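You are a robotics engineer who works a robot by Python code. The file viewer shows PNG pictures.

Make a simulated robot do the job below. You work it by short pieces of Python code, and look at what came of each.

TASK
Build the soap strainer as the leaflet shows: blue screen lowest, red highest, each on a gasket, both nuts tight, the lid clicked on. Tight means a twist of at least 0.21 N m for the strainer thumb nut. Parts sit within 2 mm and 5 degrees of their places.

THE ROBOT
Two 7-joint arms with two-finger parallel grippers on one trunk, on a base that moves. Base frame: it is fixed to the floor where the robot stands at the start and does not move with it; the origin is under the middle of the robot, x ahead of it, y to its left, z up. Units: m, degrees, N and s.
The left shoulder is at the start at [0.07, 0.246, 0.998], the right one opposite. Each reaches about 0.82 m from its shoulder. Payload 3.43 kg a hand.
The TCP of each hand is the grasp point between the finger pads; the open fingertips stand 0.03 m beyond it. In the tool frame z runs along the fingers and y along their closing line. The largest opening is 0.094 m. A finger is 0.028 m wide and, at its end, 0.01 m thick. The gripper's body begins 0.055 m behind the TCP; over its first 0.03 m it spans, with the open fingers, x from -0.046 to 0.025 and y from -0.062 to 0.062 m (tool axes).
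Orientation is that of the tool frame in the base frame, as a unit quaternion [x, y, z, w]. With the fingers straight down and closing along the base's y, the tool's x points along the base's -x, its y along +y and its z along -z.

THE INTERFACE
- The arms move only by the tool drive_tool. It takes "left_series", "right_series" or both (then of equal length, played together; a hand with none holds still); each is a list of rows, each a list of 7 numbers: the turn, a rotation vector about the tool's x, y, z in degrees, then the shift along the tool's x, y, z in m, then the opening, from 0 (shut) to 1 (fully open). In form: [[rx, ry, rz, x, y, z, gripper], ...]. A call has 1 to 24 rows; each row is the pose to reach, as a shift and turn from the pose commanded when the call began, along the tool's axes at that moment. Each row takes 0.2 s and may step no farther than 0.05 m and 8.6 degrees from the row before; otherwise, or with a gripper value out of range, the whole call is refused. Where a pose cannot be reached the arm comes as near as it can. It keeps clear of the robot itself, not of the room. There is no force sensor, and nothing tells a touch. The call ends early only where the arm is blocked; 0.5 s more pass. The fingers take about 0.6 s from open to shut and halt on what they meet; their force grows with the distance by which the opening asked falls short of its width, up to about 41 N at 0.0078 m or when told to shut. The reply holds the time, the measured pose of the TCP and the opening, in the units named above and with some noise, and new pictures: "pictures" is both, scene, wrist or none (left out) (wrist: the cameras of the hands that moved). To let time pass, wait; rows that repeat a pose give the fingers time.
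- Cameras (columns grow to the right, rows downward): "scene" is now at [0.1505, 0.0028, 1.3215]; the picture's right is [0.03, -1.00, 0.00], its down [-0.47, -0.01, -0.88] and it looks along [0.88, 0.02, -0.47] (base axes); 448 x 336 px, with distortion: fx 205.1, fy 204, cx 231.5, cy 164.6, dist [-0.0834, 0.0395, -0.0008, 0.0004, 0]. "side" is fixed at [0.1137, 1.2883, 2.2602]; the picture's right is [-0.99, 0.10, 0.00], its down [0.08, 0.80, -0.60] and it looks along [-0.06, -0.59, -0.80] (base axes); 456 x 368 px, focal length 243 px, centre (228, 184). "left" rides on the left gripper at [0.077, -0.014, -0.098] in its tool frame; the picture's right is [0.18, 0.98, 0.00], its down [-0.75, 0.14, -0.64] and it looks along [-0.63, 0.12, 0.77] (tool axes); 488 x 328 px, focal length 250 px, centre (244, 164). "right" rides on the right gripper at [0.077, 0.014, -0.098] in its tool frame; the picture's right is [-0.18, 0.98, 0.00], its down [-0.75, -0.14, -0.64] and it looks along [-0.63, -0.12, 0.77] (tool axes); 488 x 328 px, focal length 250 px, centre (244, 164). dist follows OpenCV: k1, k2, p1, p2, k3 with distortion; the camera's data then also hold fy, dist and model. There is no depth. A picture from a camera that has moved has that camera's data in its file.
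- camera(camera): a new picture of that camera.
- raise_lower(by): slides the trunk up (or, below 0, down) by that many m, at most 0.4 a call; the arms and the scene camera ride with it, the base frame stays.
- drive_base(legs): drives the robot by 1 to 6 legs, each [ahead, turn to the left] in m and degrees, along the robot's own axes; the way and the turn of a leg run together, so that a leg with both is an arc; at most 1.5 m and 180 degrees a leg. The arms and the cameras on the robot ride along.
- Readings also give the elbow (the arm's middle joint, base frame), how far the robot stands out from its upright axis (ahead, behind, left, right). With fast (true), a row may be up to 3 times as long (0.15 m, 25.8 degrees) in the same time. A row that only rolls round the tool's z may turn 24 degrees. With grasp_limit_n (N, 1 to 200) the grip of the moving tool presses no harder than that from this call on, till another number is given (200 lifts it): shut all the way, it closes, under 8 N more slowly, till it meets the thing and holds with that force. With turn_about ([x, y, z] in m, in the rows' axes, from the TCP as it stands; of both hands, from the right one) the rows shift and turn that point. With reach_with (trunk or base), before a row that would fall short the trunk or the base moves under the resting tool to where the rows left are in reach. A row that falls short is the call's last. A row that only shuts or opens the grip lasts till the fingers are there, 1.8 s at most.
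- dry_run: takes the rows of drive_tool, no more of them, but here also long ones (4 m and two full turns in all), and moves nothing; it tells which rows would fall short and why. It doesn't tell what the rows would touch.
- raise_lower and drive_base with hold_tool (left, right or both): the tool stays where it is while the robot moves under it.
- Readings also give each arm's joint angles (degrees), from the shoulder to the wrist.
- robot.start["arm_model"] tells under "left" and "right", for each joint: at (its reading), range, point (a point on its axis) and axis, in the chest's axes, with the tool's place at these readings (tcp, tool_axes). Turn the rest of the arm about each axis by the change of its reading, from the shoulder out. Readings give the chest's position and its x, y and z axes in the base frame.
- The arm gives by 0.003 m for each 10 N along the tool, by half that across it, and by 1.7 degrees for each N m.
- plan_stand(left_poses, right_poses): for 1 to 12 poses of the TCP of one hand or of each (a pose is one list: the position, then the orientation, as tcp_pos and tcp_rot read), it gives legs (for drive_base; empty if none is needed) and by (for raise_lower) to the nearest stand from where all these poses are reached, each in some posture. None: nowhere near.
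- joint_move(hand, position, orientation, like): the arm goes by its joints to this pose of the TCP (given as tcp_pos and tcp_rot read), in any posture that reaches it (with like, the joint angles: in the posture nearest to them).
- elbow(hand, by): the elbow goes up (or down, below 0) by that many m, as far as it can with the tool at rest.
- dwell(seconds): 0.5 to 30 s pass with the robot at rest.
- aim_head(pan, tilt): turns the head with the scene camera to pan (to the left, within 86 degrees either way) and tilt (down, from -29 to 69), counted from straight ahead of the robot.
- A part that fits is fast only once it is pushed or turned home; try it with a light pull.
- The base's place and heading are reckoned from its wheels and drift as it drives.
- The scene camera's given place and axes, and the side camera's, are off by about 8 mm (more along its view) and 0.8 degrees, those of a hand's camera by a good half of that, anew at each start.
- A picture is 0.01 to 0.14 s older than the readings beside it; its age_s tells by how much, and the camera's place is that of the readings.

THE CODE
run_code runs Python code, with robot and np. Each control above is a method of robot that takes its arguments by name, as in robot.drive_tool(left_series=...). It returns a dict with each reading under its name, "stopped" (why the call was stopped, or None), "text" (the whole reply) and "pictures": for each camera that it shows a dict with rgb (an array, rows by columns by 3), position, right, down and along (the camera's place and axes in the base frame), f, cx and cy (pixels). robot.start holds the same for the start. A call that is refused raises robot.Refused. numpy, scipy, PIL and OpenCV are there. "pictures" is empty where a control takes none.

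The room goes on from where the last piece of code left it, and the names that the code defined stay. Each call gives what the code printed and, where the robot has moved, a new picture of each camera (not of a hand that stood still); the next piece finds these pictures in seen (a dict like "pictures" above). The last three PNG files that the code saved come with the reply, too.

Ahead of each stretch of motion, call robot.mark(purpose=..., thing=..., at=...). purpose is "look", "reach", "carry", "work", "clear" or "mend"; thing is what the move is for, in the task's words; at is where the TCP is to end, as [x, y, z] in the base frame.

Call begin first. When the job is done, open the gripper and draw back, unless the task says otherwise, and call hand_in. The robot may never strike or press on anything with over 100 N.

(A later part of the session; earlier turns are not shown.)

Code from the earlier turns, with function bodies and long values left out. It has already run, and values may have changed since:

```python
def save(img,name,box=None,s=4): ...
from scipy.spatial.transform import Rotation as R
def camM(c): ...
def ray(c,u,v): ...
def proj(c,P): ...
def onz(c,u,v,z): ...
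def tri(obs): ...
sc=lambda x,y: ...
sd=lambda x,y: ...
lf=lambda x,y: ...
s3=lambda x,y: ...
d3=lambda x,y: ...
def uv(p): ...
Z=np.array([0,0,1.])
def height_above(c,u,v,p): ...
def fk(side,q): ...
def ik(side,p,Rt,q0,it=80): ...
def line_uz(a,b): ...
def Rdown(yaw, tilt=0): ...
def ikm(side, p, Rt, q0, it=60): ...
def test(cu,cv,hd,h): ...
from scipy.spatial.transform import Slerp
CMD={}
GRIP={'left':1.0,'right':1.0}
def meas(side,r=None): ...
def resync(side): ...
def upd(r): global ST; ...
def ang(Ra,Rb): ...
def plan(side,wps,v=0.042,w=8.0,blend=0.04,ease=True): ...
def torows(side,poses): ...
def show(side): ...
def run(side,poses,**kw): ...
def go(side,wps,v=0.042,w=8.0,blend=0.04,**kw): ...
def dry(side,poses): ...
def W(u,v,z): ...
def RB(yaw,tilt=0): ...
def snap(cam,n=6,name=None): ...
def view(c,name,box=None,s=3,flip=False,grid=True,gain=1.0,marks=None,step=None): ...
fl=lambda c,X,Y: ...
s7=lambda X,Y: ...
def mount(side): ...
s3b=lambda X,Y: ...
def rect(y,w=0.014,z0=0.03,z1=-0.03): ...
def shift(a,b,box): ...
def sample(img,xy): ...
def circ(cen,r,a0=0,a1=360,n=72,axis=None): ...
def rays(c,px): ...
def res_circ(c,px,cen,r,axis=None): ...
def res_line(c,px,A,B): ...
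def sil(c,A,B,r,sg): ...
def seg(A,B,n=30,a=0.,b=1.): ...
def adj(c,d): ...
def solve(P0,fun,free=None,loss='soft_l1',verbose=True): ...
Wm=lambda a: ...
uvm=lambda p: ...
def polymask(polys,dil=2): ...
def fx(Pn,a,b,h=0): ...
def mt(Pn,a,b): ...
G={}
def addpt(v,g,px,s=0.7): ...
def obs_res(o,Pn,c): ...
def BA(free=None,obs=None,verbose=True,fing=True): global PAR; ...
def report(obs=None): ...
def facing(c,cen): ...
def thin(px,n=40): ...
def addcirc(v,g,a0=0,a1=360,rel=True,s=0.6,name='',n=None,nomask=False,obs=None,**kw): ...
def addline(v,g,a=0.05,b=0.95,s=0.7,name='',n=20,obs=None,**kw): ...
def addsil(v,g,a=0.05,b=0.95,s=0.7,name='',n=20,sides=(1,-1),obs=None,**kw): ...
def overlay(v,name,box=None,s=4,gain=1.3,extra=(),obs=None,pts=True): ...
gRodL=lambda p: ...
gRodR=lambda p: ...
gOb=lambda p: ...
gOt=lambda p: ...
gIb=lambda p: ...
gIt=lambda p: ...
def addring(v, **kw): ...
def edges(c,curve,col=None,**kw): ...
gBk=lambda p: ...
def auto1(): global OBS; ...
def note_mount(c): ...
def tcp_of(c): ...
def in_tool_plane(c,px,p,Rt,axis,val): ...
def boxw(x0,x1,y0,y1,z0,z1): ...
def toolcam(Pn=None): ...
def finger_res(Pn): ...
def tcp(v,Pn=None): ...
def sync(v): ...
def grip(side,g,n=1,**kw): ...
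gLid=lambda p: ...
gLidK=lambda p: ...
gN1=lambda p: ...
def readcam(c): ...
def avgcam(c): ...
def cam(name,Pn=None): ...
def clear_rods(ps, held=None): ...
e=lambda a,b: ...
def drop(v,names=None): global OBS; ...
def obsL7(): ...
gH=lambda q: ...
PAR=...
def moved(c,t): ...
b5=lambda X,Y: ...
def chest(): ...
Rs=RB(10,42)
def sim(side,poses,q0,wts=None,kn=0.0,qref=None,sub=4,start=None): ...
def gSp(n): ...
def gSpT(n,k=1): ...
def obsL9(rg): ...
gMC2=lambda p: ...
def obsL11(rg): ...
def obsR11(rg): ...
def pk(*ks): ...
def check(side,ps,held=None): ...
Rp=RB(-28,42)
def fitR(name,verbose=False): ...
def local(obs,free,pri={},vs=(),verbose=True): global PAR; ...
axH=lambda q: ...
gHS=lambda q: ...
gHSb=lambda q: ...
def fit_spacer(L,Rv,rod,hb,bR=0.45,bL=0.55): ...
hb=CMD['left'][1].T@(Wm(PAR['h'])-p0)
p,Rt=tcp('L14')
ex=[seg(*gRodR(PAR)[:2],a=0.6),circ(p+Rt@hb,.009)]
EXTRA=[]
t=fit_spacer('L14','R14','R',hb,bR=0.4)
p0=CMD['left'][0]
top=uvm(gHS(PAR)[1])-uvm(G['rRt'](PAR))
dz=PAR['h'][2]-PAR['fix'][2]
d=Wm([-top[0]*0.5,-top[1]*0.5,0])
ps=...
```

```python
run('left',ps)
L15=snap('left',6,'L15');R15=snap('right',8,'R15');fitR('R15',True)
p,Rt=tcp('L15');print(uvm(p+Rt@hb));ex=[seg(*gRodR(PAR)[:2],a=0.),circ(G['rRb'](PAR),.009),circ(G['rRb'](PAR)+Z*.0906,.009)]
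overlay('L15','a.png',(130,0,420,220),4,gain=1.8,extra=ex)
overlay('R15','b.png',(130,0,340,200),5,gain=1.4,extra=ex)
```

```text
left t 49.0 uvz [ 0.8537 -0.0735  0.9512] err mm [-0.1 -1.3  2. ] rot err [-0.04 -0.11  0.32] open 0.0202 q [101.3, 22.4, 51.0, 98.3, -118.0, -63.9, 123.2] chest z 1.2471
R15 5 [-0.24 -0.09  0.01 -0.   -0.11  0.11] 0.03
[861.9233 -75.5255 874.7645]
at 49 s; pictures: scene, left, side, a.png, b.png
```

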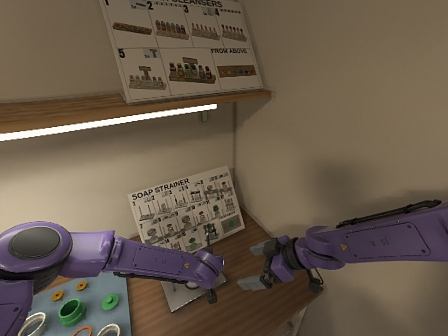

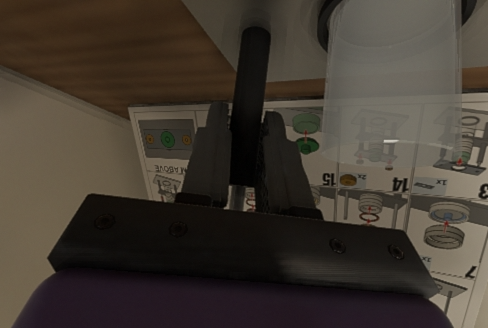

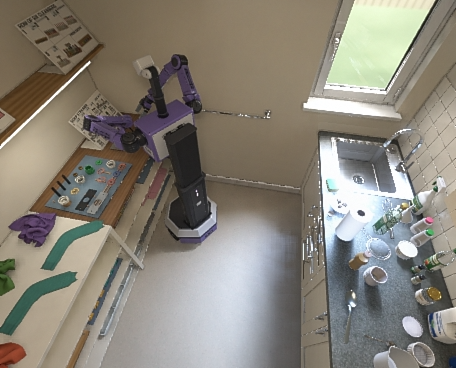

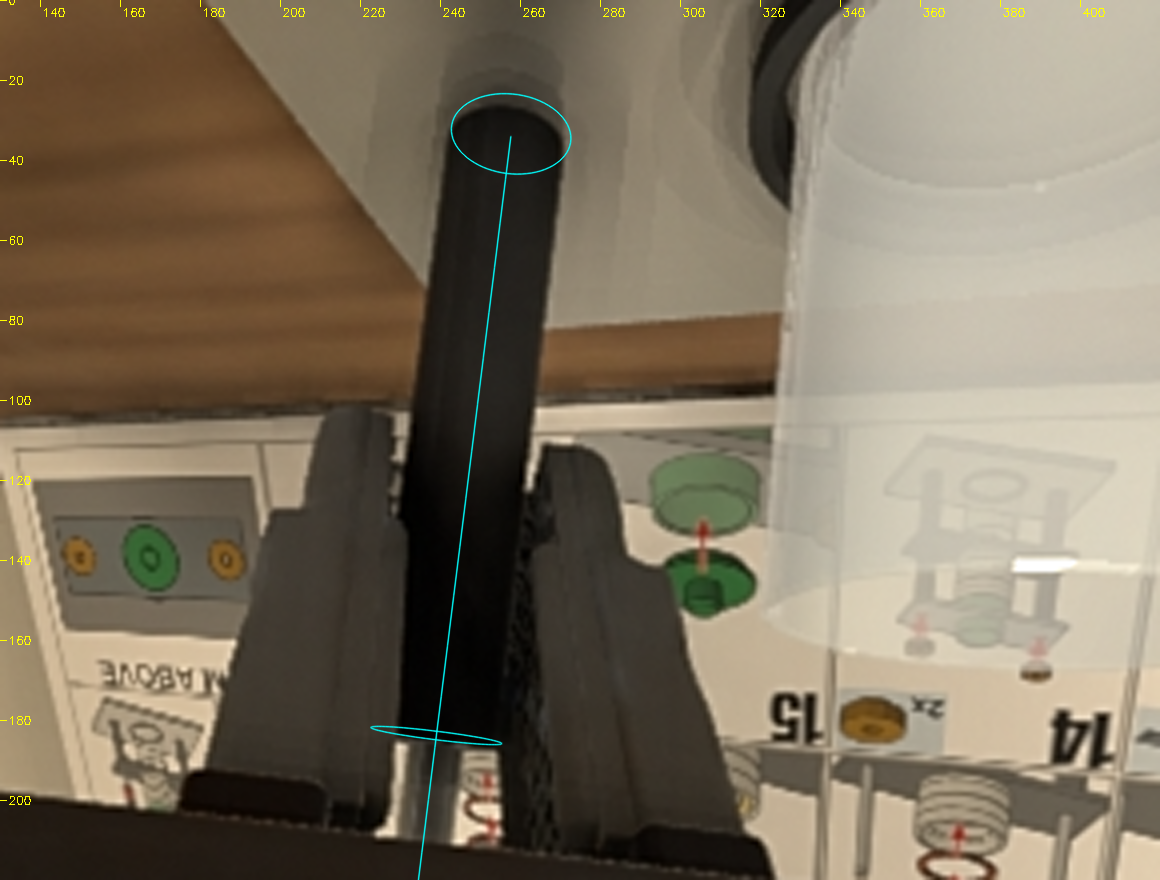

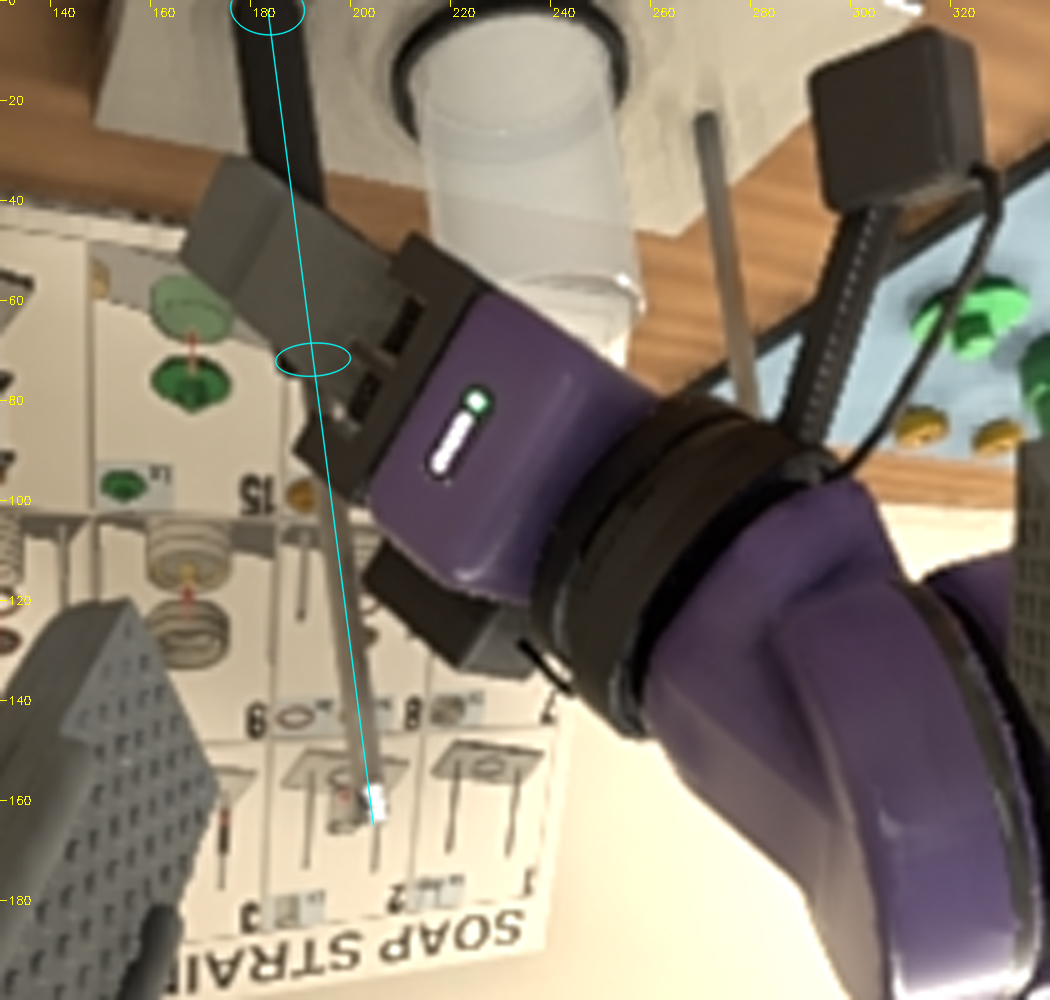

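```python
p0=CMD['left'][0]
robot.mark(purpose='clear',thing='spacer',at=(p0-Rp[:,2]*0.09).tolist())
grip('left',0.33)
gs=Wm([*PAR['sp2'],PAR['mat'][2]+64]);pg=gs-Rs[:,2]*0.0165
ps=plan('left',[(p0-Rp[:,2]*0.10,Rp,0.33,0.035),(W(.80,.2,1.06),RB(-10,42),0.45),(pg-Rs[:,2]*0.11,Rs,0.45),(pg-Rs[:,2]*0.03,Rs,0.45,0.04),(pg,Rs,0.45,0.02)],blend=[0.04,0.1,0.05,0],v=0.049)
check('left',ps);print(len(ps))
```

```text
left t 49.6 uvz [ 0.8536 -0.0735  0.9511] err mm [-0.2 -1.3  1.9] rot err [-0.14 -0.07  0.29] open 0.0311 q [101.3, 22.4, 51.0, 98.3, -118.1, -63.8, 123.2] chest z 1.2471
elbow low [ 472.  558. 1067.] elbow end [ 549.  554. 1072.] q end [ 153.  134.   43.   89. -121.  -64.   33.] rods (np.float64(10.9), 0, 'R', 5)
20 rows; left hand would fall short: row 7, 8, 9, 10, 11, 12, 13, 14, 15, 16, 17 (row 7: joint 4 at its end (1 is at the shoulder); short by 0.008 m and 1.0 degrees; another posture of the arm reaches the last pose; with reach_with the robot looks for a place from which the rows are in reach)
20
at 50 s; pictures: scene, left, side
```

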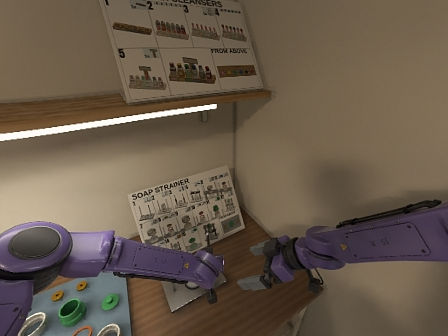

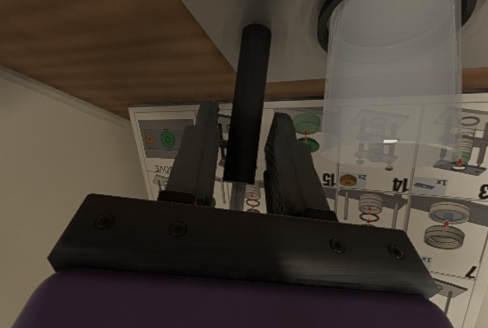

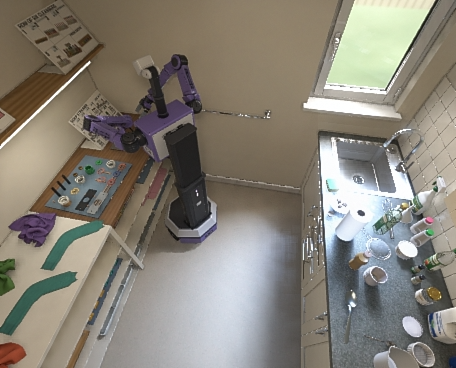

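```python
L16=snap('left',6,'L16')
ps=plan('left',[(p0-Rp[:,2]*0.09,Rp,0.33,0.035),(W(.81,.03,1.11),RB(-25,36),0.4),(W(.925,.25,1.10),RB(-10,34),0.45),(pg-Rs[:,2]*0.10,Rs,0.45),(pg-Rs[:,2]*0.03,Rs,0.45,0.04),(pg,Rs,0.45,0.02)],blend=[0.04,0.05,0.1,0.05,0],v=0.049)
check('left',ps[3:]);print(len(ps))
```

```text
elbow low [ 508.  578. 1097.] elbow end [ 549.  572. 1099.] q end [ 146.  129.   42.   89. -119.  -59.   37.] rods (np.float64(2.3), 3, 'L', 6)
18 rows; every row is in reach
21
at 50 s; pictures: scene, side
```

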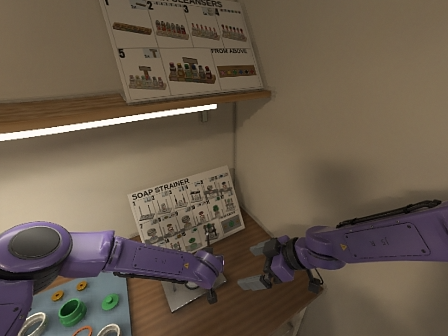

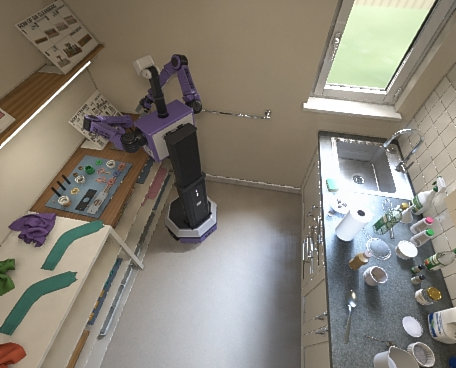

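```python
def dense(ps,side='left',k=4):
    out=[];pa,Ra=CMD[side];ga=GRIP[side]
    for p,Rm,g in ps:
        rv=R.from_matrix(Rm@Ra.T).as_rotvec()
        for i in range(1,k+1): out.append((pa+(p-pa)*i/k,R.from_rotvec(rv*i/k).as_matrix()@Ra,ga+(g-ga)*i/k))
        pa,Ra,ga=p,Rm,g
    return out
ps=plan('left',[(p0-Rp[:,2]*0.085,Rp,0.33,0.035),(W(.805,.0,1.14),RB(-25,36),0.4),(W(.925,.25,1.125),RB(-10,34),0.45),(pg-Rs[:,2]*0.10,Rs,0.45),(pg-Rs[:,2]*0.03,Rs,0.45,0.04),(pg,Rs,0.45,0.02)],blend=[0.04,0.05,0.1,0.05,0],v=0.049)
cl=clear_rods(dense(ps)[10:]);print(cl);check('left',ps)
```

```text
(np.float64(21.2), 20, 'L', 6)
elbow low [ 509.  575. 1093.] elbow end [ 549.  570. 1095.] q end [ 147.  129.   42.   89. -119.  -60.   36.] rods (np.float64(10.9), 0, 'R', 5)
22 rows; every row is in reach
at 50 s; pictures: scene, side
```

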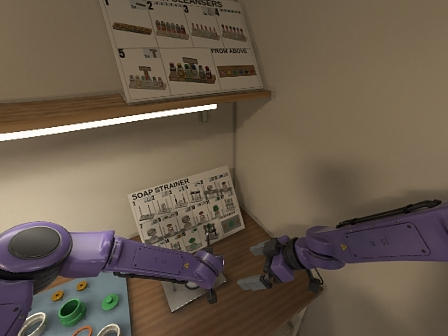

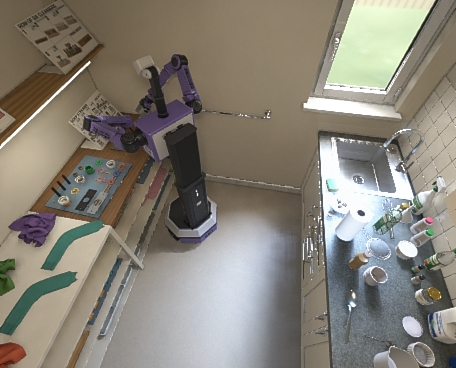

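```python
robot.mark(purpose='reach',thing='spacer',at=pg.tolist())
run('left',ps)
L17=snap('left',6,'L17');R17=snap('right',8,'R17');fitR('R17',True)
def fit_view_sp(v,names):
    for rg in(6,2):
        t=[]
        for n in names: addsil(v,gSp(n),0.3,0.97,rng=rg,mask=None,name=n,n=16,obs=t)
        local(t,[],vs=[v],verbose=False)
    report(t);return t
t=fit_view_sp('L17',['sp2','sp3']);p,Rt=tcp('L17');a,b,_=gSp('sp2')(PAR);print('\n',PAR['dL17'],Rt.T@(a-p)*1000,Rt.T@(b-p)*1000,uvm(p-pg))
overlay('L17','a.png',(0,0,400,240),3,gain=1.5,obs=t,extra=[circ(*gSpT(n)(PAR)) for n in('sp2','sp3')])
overlay('R17','b.png',(130,0,340,200),4,gain=1.4,extra=[circ(G['rRb'](PAR)+Z*.0906,.009)])
```

```text
left t 55.2 uvz [1.0066 0.584  0.9496] err mm [-3.   0.8  3. ] rot err [-0.13 -0.17  0.25] open 0.0425 q [142.0, 127.3, 43.4, 90.3, -118.7, -57.8, 39.1] chest z 1.2488
R17 10 [-0.18 -0.01  0.03  0.01 -0.08  0.12] 0.03
L17 sil sp2 (16, np.float64(-0.14), np.float64(0.15)) | L17 sil sp2 (16, np.float64(0.07), np.float64(0.13)) | L17 sil sp3 (16, np.float64(0.03), np.float64(0.08)) | L17 sil sp3 (16, np.float64(0.02), np.float64(0.09)) | 
 [-0.3021 -0.0069  0.1948 -0.0058 -0.0139  0.0086] [42.2127 -1.0704 68.2374] [-18.5869  -1.1985   1.1006] [-3.6212  0.4939  2.6513]
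at 55 s; pictures: scene, left, side, a.png, b.png
```

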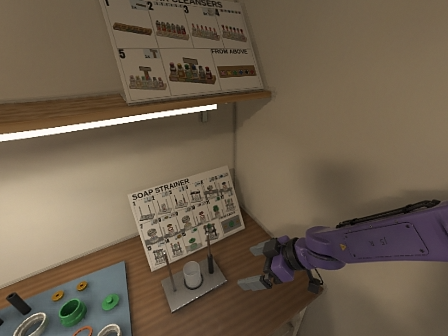

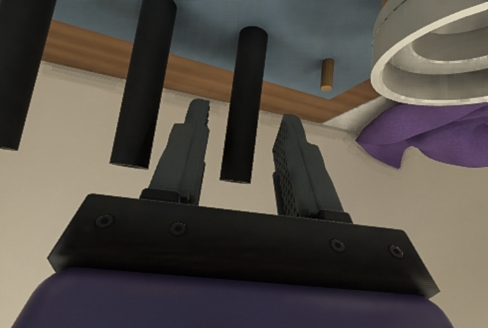

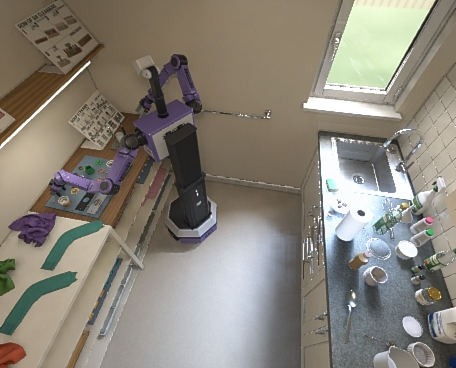

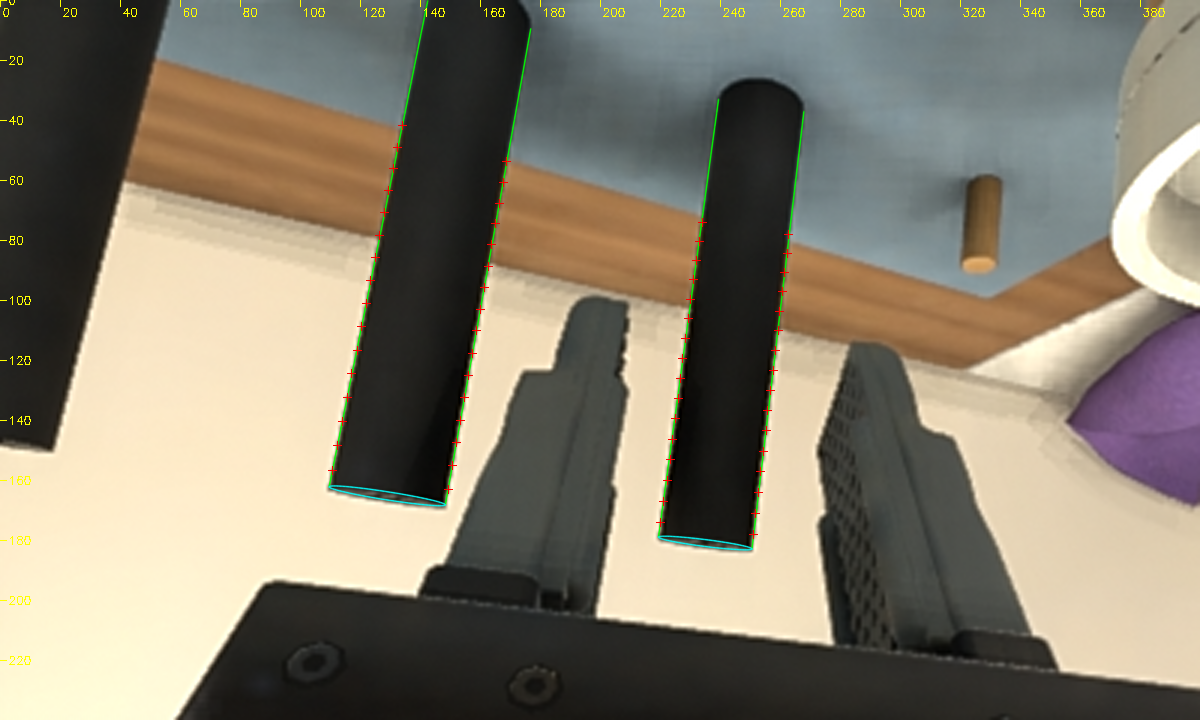

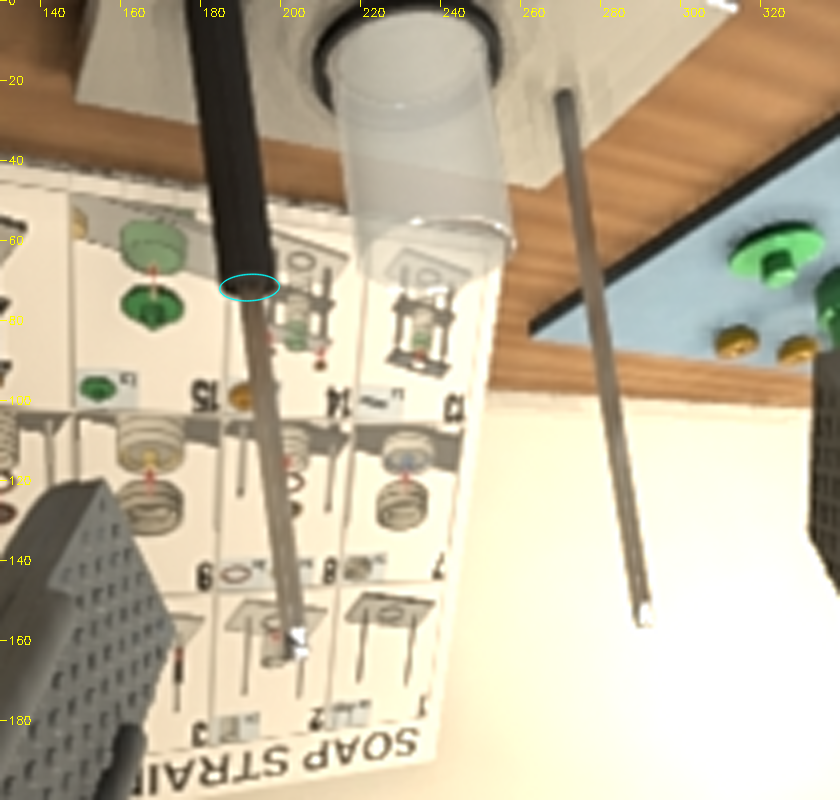

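```python
import inspect
_plan_old=plan
def plan(side,wps,v=0.042,w=8.0,blend=0.04,tail=(0.55,0.27,0.1)):
    p0,R0_=CMD[side];K=[(p0,R0_,GRIP[side],v)]
    for x in wps:
        K.append((np.array(x[0],float) if x[0] is not None else K[-1][0],x[1] if len(x)>1 and x[1] is not None else K[-1][1],x[2] if len(x)>2 and x[2] is not None else K[-1][2],x[3] if len(x)>3 else v))
    n=len(K)-1;N=200
    s=np.linspace(0,n,n*N+1);Pk=np.array([k[0] for k in K])
    Pd=np.stack([np.interp(s,np.arange(n+1),Pk[:,j]) for j in range(3)],1)
    bl=blend if isinstance(blend,(list,tuple)) else [blend]*n
    for i in range(1,n):
        la=np.linalg.norm(Pk[i]-Pk[i-1]);lb=np.linalg.norm(Pk[i+1]-Pk[i]);r=min(bl[i-1],la*0.5,lb*0.5)
        if r<1e-4: continue
        fa=r/la;fb=r/lb;A=Pk[i]+(Pk[i-1]-Pk[i])*fa;B=Pk[i]+(Pk[i+1]-Pk[i])*fb
        m=(s>=i-fa)&(s<=i+fb);t=np.where(s[m]<i,0.5*(s[m]-(i-fa))/fa,0.5+0.5*(s[m]-i)/fb)[:,None]
        Pd[m]=(1-t)**2*A+2*t*(1-t)*Pk[i]+t**2*B
    sl=Slerp(np.arange(n+1),R.from_matrix([k[1] for k in K]));Rd=sl(s)
    vv=np.array([k[3] for k in K])[np.minimum(np.floor(s[:-1]+1e-9).astype(int)+1,n)]
    c=np.maximum(np.linalg.norm(np.diff(Pd,axis=0),axis=1)/vv,np.degrees((Rd[:-1].inv()*Rd[1:]).magnitude())/w)+1e-7
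    C=np.r_[0,np.cumsum(c)];tot=C[-1]
    if tot>2.0: wt=np.r_[0.55,np.ones(int(np.ceil(tot-0.55-sum(tail)))),tail]
    else: wt=np.ones(max(1,int(np.ceil(tot-1e-3))))
    cs=np.cumsum(wt)/wt.sum()*tot;ss=np.clip(np.interp(cs,C,s),0,n);ss[-1]=n
    return [(np.array([np.interp(x,s,Pd[:,j]) for j in range(3)]),sl(x).as_matrix(),float(np.interp(x,np.arange(n+1),[k[2] for k in K]))) for x in ss]
pg2=pg-Rs[:,1]*0.0007
run('left',[(pg2,Rs,0.36),(pg2,Rs,0.0)],grasp_limit_n=20)
L18=snap('left',6,'L18')
t=fit_view_sp('L18',['sp3']);p,Rt=tcp('L18');a,b,_=gSp('sp2')(PAR);print('\n',PAR['dL18'],Rt.T@(a-p)*1000,Rt.T@(b-p)*1000,uvm(p-pg2))
overlay('L18','a.png',(80,0,380,240),3,gain=1.5,obs=t,extra=[circ(*gSpT(n)(PAR)) for n in('sp2','sp3')]+[circ(a,.009)])
```

```text
left t 56.3 uvz [1.0081 0.5821 0.9496] err mm [-1.6 -0.4  3. ] rot err [-0.13 -0.17  0.25] open 0.0204 q [142.1, 127.1, 43.1, 90.4, -118.9, -57.8, 39.6] chest z 1.2488
L18 sil sp3 (16, np.float64(0.02), np.float64(0.09)) | L18 sil sp3 (16, np.float64(-0.02), np.float64(0.1)) | 
 [-0.0083  0.0069  0.0547 -0.0063  0.0017  0.0105] [42.4925  0.9449 68.2647] [-18.3083   0.7355   1.1293] [-3.2094 -0.7071  2.8627]
at 56 s; pictures: scene, left, side, a.png
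```

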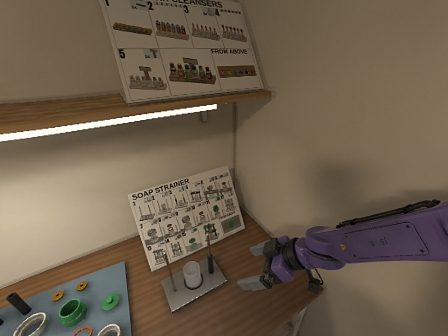

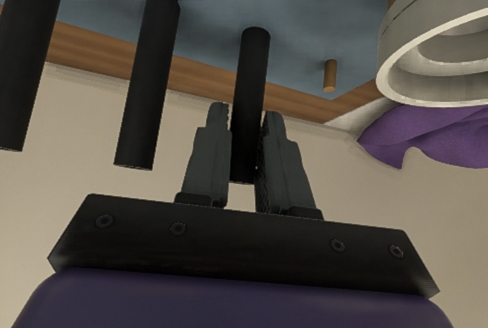

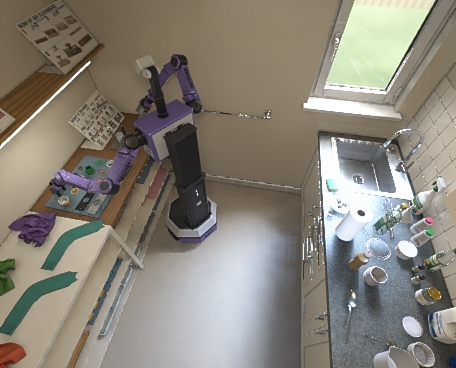

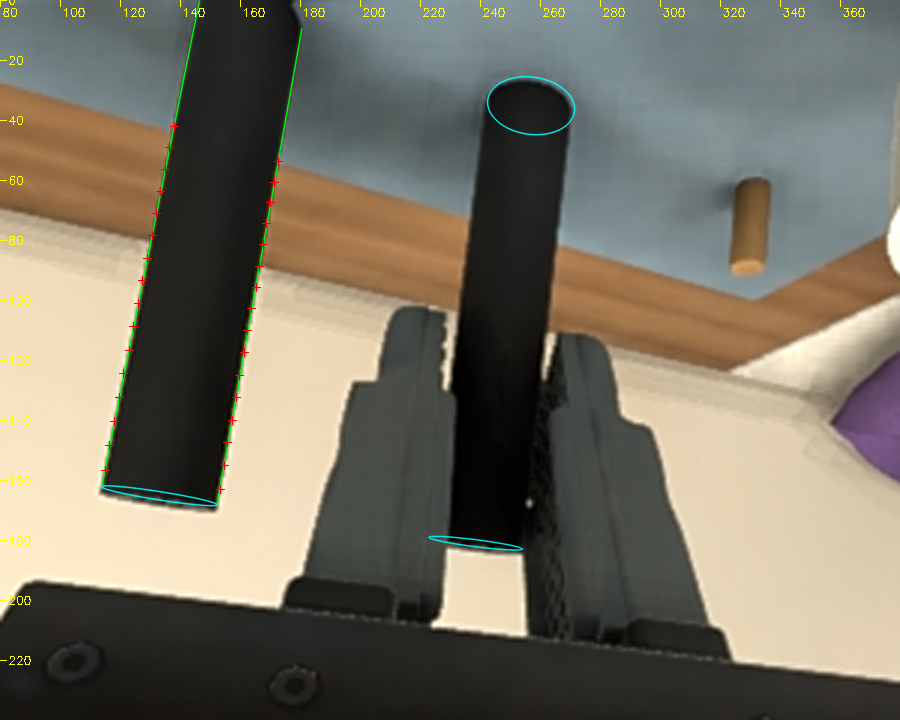

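```python
hb=np.array([42.6,0.9,67.6])/1000
p0=CMD['left'][0];Rp=RB(-42,42);hov=G['rLt'](PAR)+Z*0.006-Rp@hb
ps=plan('left',[(p0+Z*0.13,Rs,None,0.03),(W(.93,.32,1.16),RB(-12,42)),(hov+Z*0.022,Rp),(hov,Rp,None,0.015)],blend=[0.05,0.1,0.012],v=0.048)
check('left',ps,10)
robot.mark(purpose='carry',thing='spacer',at=(G['rLb'](PAR)-Rp@hb).tolist())
run('left',ps)
L19=snap('left',10,'L19');R19=snap('right',10,'R19');fitR('R19',True)
p,Rt=tcp('L19');ex=[seg(*gRodL(PAR)[:2],a=0.8),circ(p+Rt@hb,.009),circ(G['rLt'](PAR),.00275)]
overlay('L19','a.png',(235,0,285,50),18,gain=1.8,extra=ex)
overlay('R19','b.png',(250,120,330,220),8,gain=1.1,extra=ex)
```

```text
elbow low [ 550.  580. 1115.] elbow end [ 719.  486. 1330.] q end [132.  66.  56. 129. -91. -68.  78.] rods (np.float64(50.0), 19, 'L', 5)
20 rows; every row is in reach
left t 60.9 uvz [0.8473 0.068  1.1659] err mm [1.1 0.  2.3] rot err [0.01 0.05 0.55] open 0.0199 q [132.1, 65.7, 56.5, 129.1, -90.2, -69.1, 78.8] chest z 1.2483
R19 11 [-0.24 -0.09 -0.17 -0.01 -0.07  0.11] 0.06
at 61 s; pictures: scene, left, side, a.png, b.png
```

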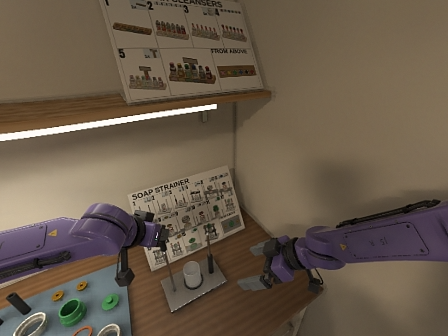

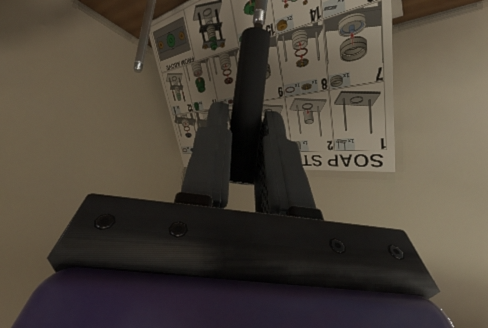

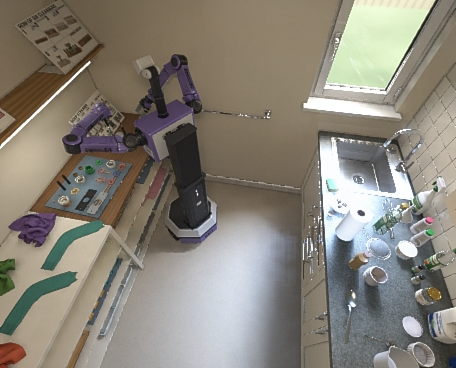

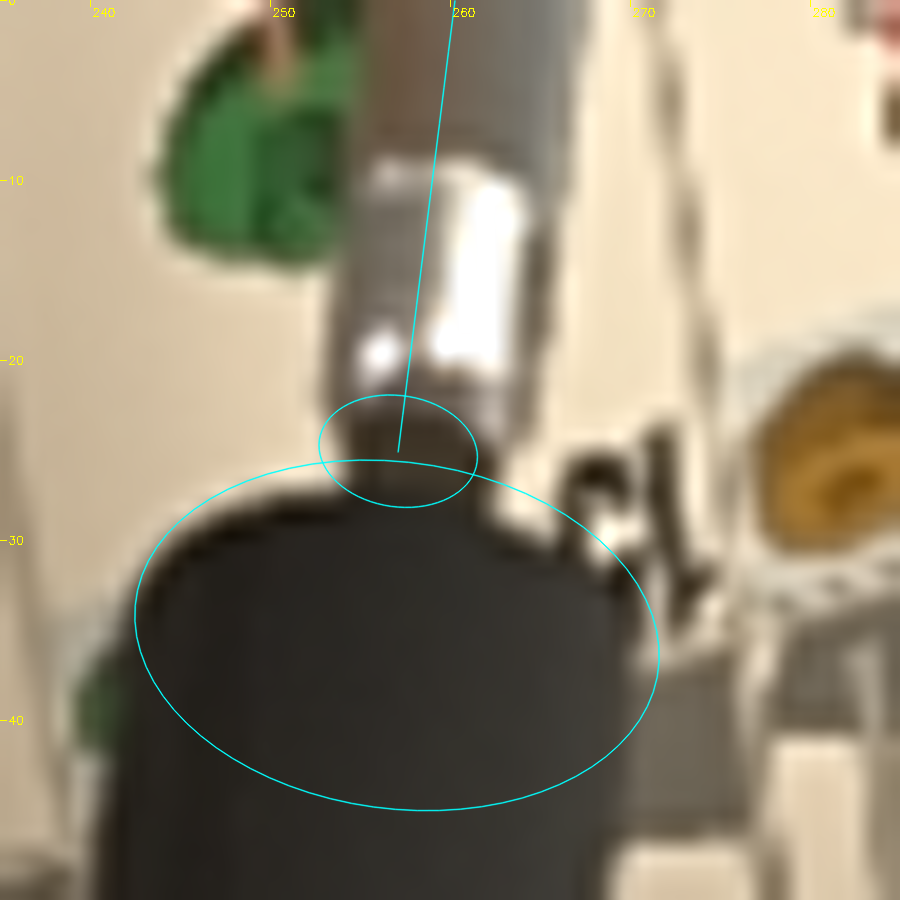

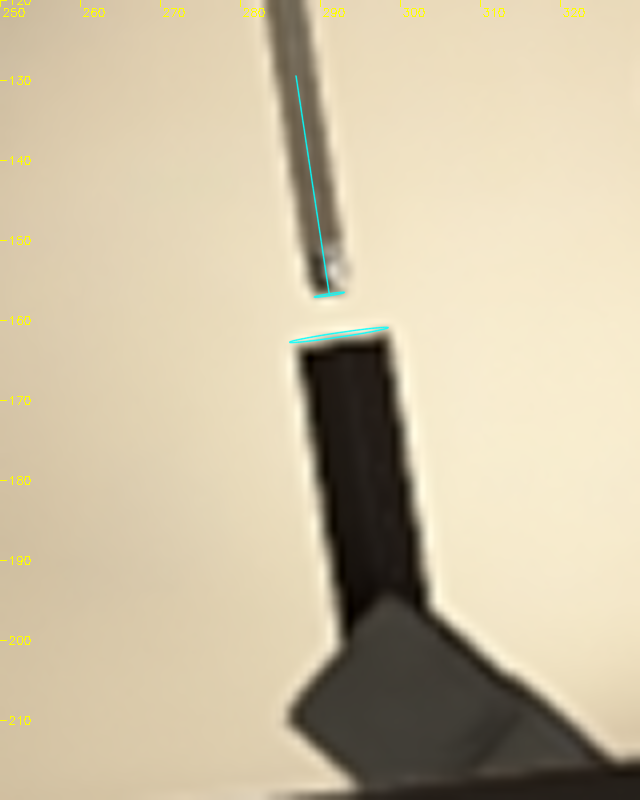

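```python
EXTRA=[('L19','pt',G['rLt'],np.array([258.3,25.3]),0.4,'tip')]
addsil('L19',gRodL,0.88,0.985,rng=2.5,mask=None,obs=EXTRA,n=10,name='rod');addsil('L19',gRodR,0.6,0.93,rng=2.5,mask=None,obs=EXTRA,n=14,name='rodR',thr=2)
t=fit_spacer('L19','R19','L',hb,bR=0.45)
p,Rt=tcp('L19');print('err',uvm(p-CMD['left'][0]))
overlay('L19','a.png',(110,0,290,120),6,gain=1.8,obs=t)
```

```text
n 150 rms 1.02 med 0.32
  h [ 855.88   60.24 1087.71] +- [0.32 0.26 0.32]
  hr [8.75] +- [0.07]
  ht [3.3  2.16] +- [11.42  8.52]
  dL19 [-0.14  0.01 -0.07  0.02 -0.08 -0.01] +- [0.37 0.35 0.46 0.08 0.09 0.09]
L19 sil sp (23, np.float64(0.17), np.float64(0.3)) | L19 sil sp (22, np.float64(-0.05), np.float64(0.18)) | L19 circ spb (13, np.float64(-0.14), np.float64(0.49)) | R19 sil sp (20, np.float64(-0.3), np.float64(0.1)) | R19 sil sp (20, np.float64(0.33), np.float64(0.1)) | R19 line end (8, np.float64(-0.02), np.float64(0.12)) | L19 pt tip [-0.6 -0. ] | L19 sil rod (5, np.float64(1.34), np.float64(1.73)) | L19 sil rod (6, np.float64(0.71), np.float64(1.34)) | L19 sil rodR (10, np.float64(-0.13), np.float64(0.25)) | L19 sil rodR (10, np.float64(0.55), np.float64(1.42)) | 
bottom - tip [-1.02  0.63  8.81] top - rod [-0.72  0.82 99.41]
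in hand [42.244   0.3887 66.2489]
err [-0.1198  0.5613  1.5765]
at 61 s; pictures: a.png
```

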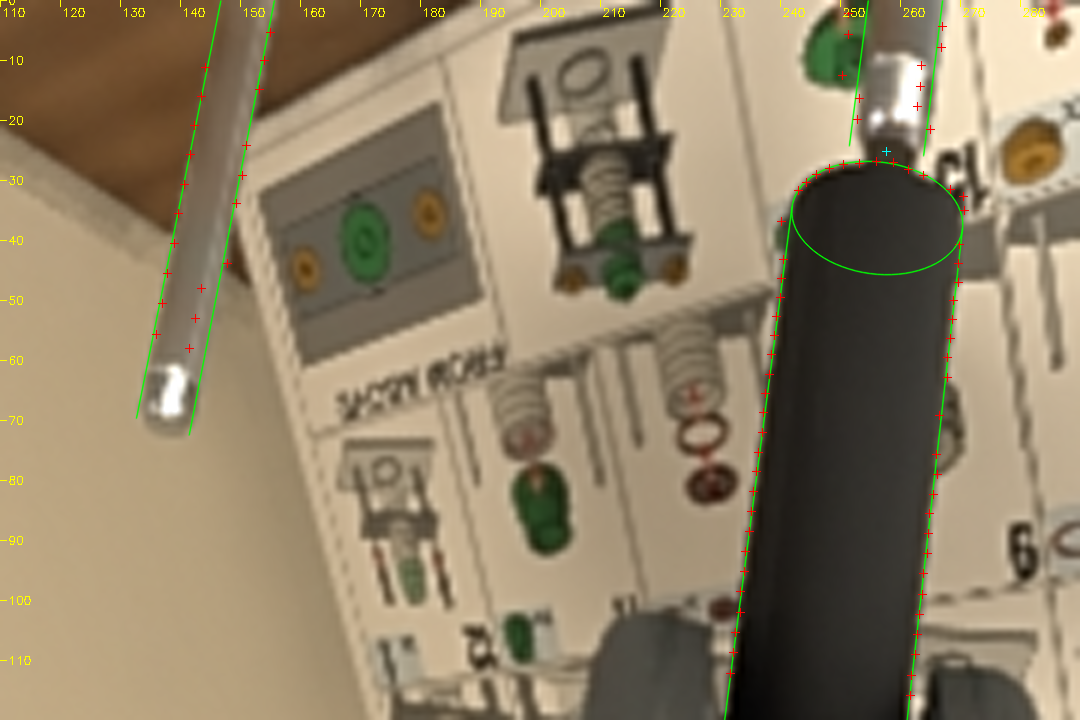

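```python
p0=CMD['left'][0];p,Rt=tcp('L19');hb=Rt.T@(Wm(PAR['h'])-p);z19=PAR['h'][2]
d=Wm([1.15,-0.45,0])
run('left',[(p0+d-Z*z/1000,Rp,0.0) for z in(3,6,9,12,16,22,28,32)])
L20=snap('left',6,'L20');R20=snap('right',8,'R20');fitR('R20',True)
EXTRA=[];addsil('L20',gRodL,0.75,0.85,rng=2.5,mask=None,obs=EXTRA,n=10,name='rod')
t=fit_spacer('L20','R20','L',hb,bR=0.45)
overlay('L20','a.png',(170,0,320,200),4,gain=1.8,obs=t,pts=False)
overlay('R20','b.png',(250,100,330,220),6,gain=1.1,obs=t,pts=False)
```

```text
left t 63.0 uvz [0.847  0.0666 1.1323] err mm [-0.3 -1.   0.7] rot err [0.01 0.05 0.55] open 0.0199 q [128.8, 65.6, 54.0, 129.8, -97.4, -65.8, 81.1] chest z 1.2483
R20 11 [-0.15 -0.02 -0.13 -0.   -0.07  0.11] 0.06
n 133 rms 0.54 med 0.24
  h [ 856.59   59.35 1054.6 ] +- [0.31 0.23 0.6 ]
  hr [8.74] +- [0.08]
  ht [3.72 3.91] +- [11.53  8.43]
  dL20 [ 0.03  0.19  0.62 -0.03  0.   -0.  ] +- [0.27 0.5  0.86 0.09 0.08 0.09]
L20 sil sp (23, np.float64(0.12), np.float64(0.21)) | L20 sil sp (22, np.float64(-0.17), np.float64(0.4)) | L20 circ spb (12, np.float64(-0.01), np.float64(0.09)) | R20 sil sp (20, np.float64(-0.29), np.float64(0.1)) | R20 sil sp (20, np.float64(0.34), np.float64(0.11)) | R20 line end (8, np.float64(0.17), np.float64(0.21)) | L20 sil rod (8, np.float64(0.31), np.float64(0.74)) | L20 sil rod (9, np.float64(-0.22), np.float64(0.52)) | 
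bottom - tip [ -0.31  -0.26 -24.31] top - rod [ 0.03  0.09 66.29]
in hand [42.1791  0.2913 66.3193]
at 63 s; pictures: scene, left, side, a.png, b.png
```

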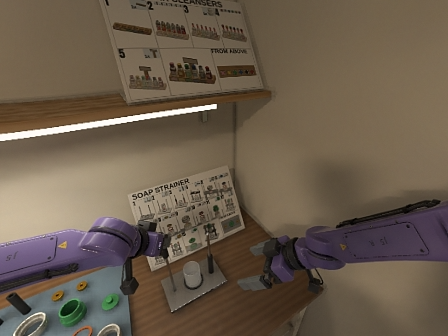

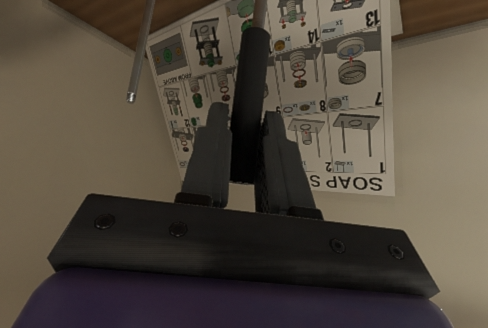

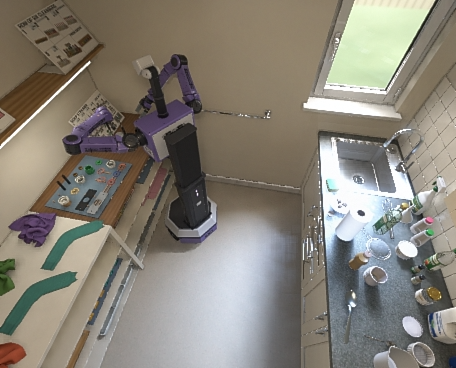

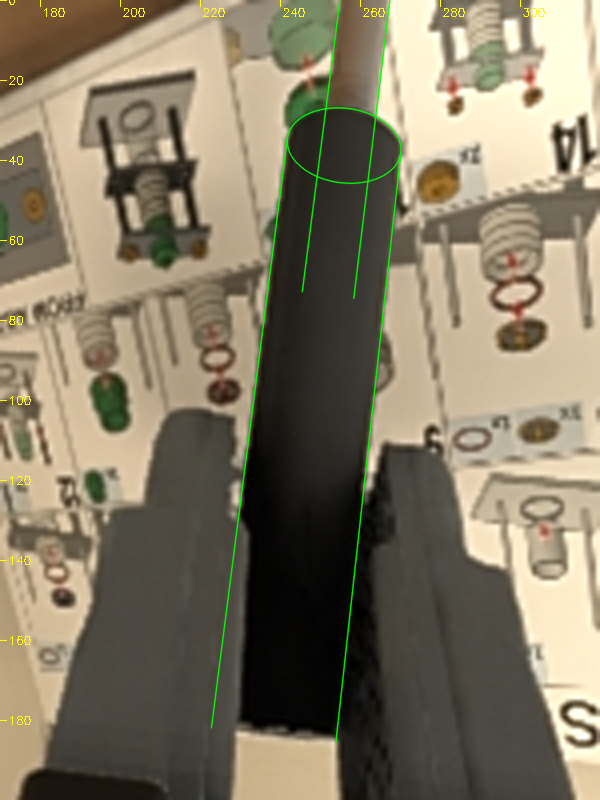

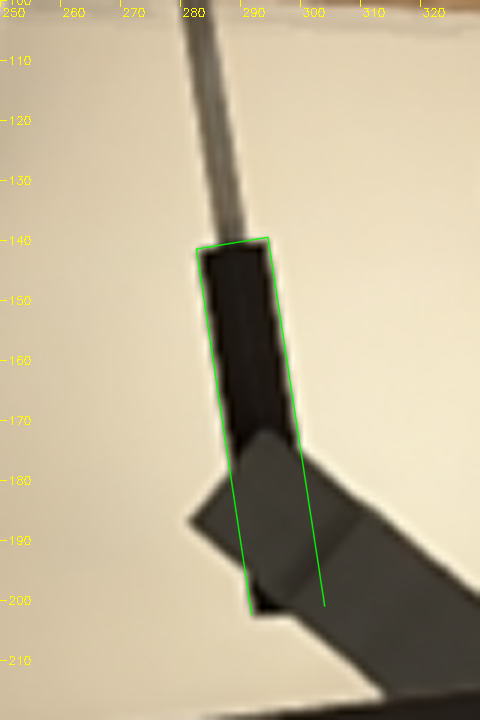

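```python
p0=CMD['left'][0];dz=(PAR['h'][2]-PAR['fix'][2]+0.7)/1000
ps=plan('left',[(p0-Z*(dz-0.012),Rp,None,0.024),(p0-Z*dz,Rp,None,0.009)],blend=0)
check('left',ps,10);run('left',ps)
L21=snap('left',6,'L21');R21=snap('right',8,'R21');fitR('R21',True)
p,Rt=tcp('L21');print(uvm(p+Rt@hb));ex=[circ(G['rLb'](PAR),.009),circ(G['rLb'](PAR)+Z*.0906,.009)]
overlay('L21','a.png',(60,0,360,220),3,gain=1.8,extra=ex)
overlay('R21','b.png',(150,0,360,200),4,gain=1.2,extra=ex)
```

```text
elbow low [ 756.  440. 1264.] elbow end [ 756.  440. 1264.] q end [ 102.   59.   48.  122. -139.  -52.  100.] rods (np.float64(5.5), 1, 'L', 5)
11 rows; every row is in reach
left t 65.5 uvz [0.8481 0.0663 0.9505] err mm [ 0.7 -1.3  1. ] rot err [0.01 0.05 0.55] open 0.0198 q [102.6, 58.2, 47.7, 122.3, -138.5, -52.8, 101.2] chest z 1.2475
R21 9 [-0.12 -0.08  0.05 -0.   -0.09  0.12] 0.04
[856.9418  58.832  873.0123]
at 65 s; pictures: scene, left, side, a.png, b.png
```

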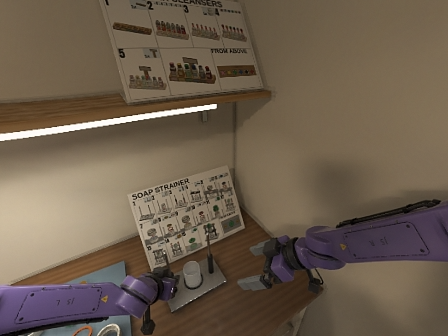

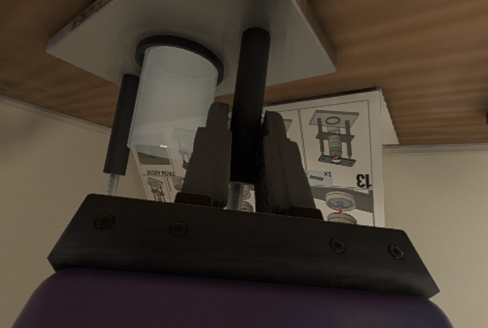

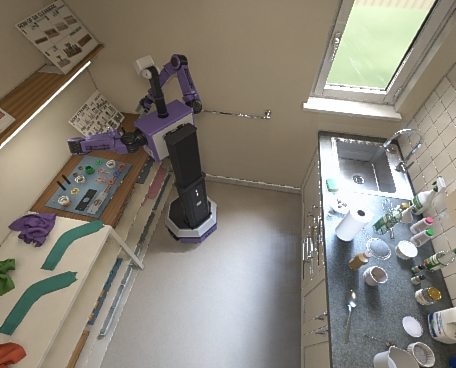

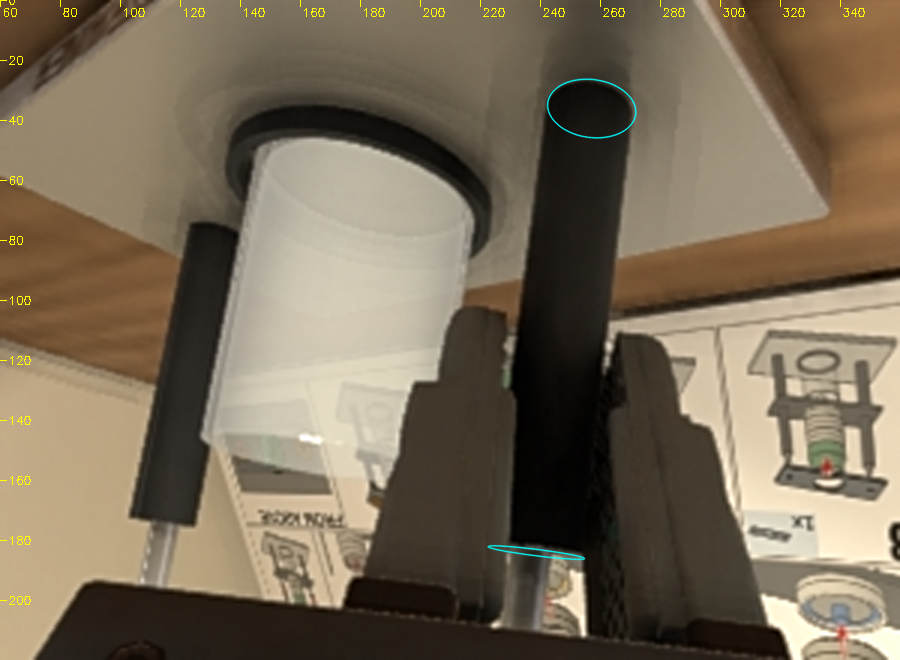

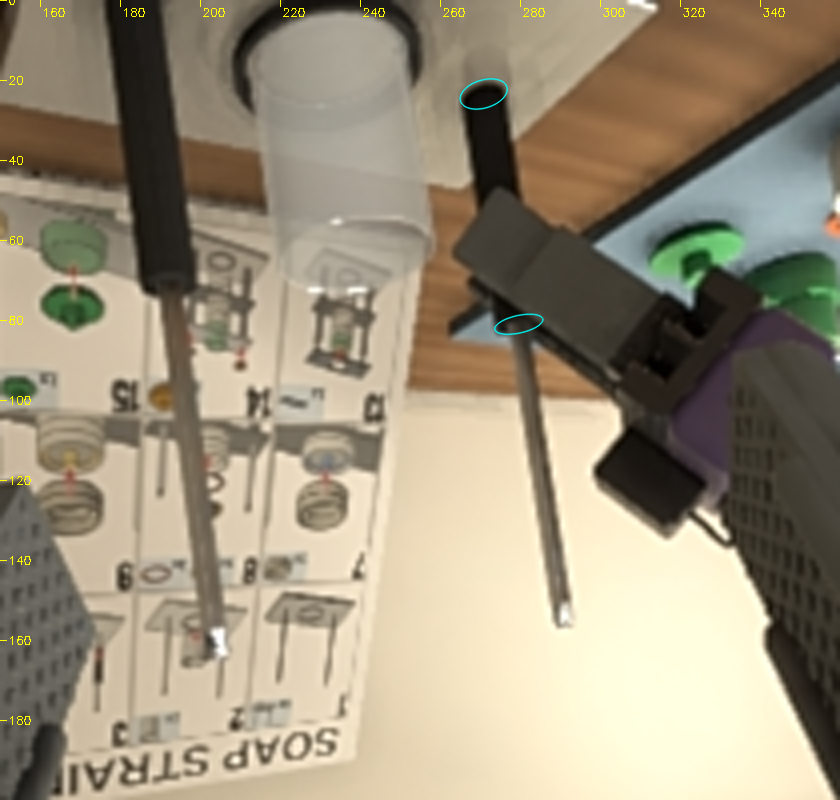

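```python
p0=CMD['left'][0]
robot.mark(purpose='clear',thing='spacer',at=(p0-Rp[:,2]*0.06).tolist())
grip('left',0.34)
Rk=RB(-90)
ps=plan('left',[(p0-Rp[:,2]*0.06,Rp,0.34,0.03),(W(.84,.30,1.03),RB(-66,14),0.6),(W(.812,.60,1.03),Rk,0.85)],blend=[0.03,0.1],v=0.048)
print(clear_rods(dense(ps)[10:]));check('left',ps)
```

```text
left t 66.8 uvz [0.8472 0.0678 0.951 ] err mm [-0.2  0.2  1.5] rot err [0.06 0.15 0.53] open 0.0321 q [102.6, 58.3, 47.7, 122.4, -138.6, -52.8, 101.3] chest z 1.2475
(np.float64(26.8), 0, 'L', 6)
elbow low [ 484.  603. 1146.] elbow end [ 484.  603. 1146.] q end [ 122.  133.   75.  106.  -61. -132.  -37.] rods (np.float64(11.5), 0, 'L', 5)
16 rows; every row is in reach
at 67 s; pictures: scene, left, side
```

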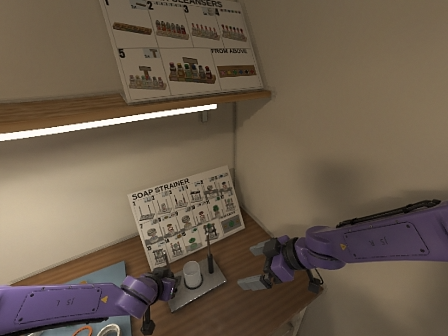

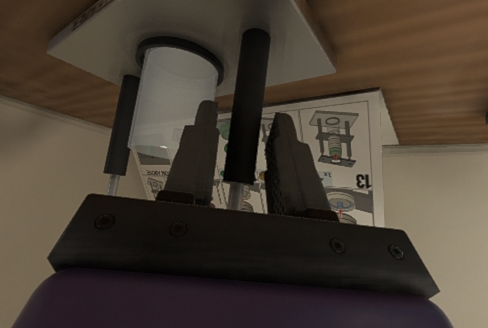

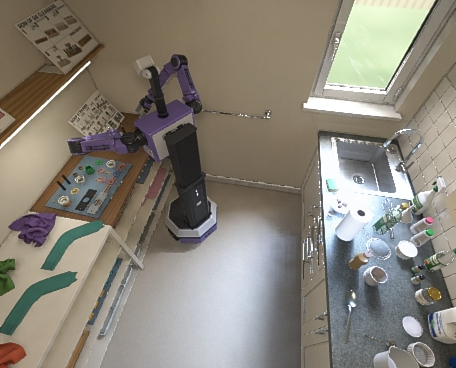

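```python
robot.mark(purpose='reach',thing='black plate',at=W(.812,.59,.905).tolist())
run('left',ps)
L22=snap('left',10,'L22');R22=snap('right',10,'R22');fitR('R22',True)
view(L22,'a.png',(0,0,488,230),4,gain=1.4)
view(R22,'b.png',(300,0,488,110),8,flip=True,gain=1.3)
```

```text
left t 70.4 uvz [0.8107 0.5999 1.0319] err mm [-1.3 -0.1  1.9] rot err [0.25 0.04 0.31] open 0.0793 q [120.6, 133.4, 75.5, 107.0, -60.2, -130.8, -36.3] chest z 1.2481
R22 9 [-0.03  0.03  0.02 -0.01 -0.07  0.1 ] 0.03
at 70 s; pictures: scene, left, side, a.png, b.png
```

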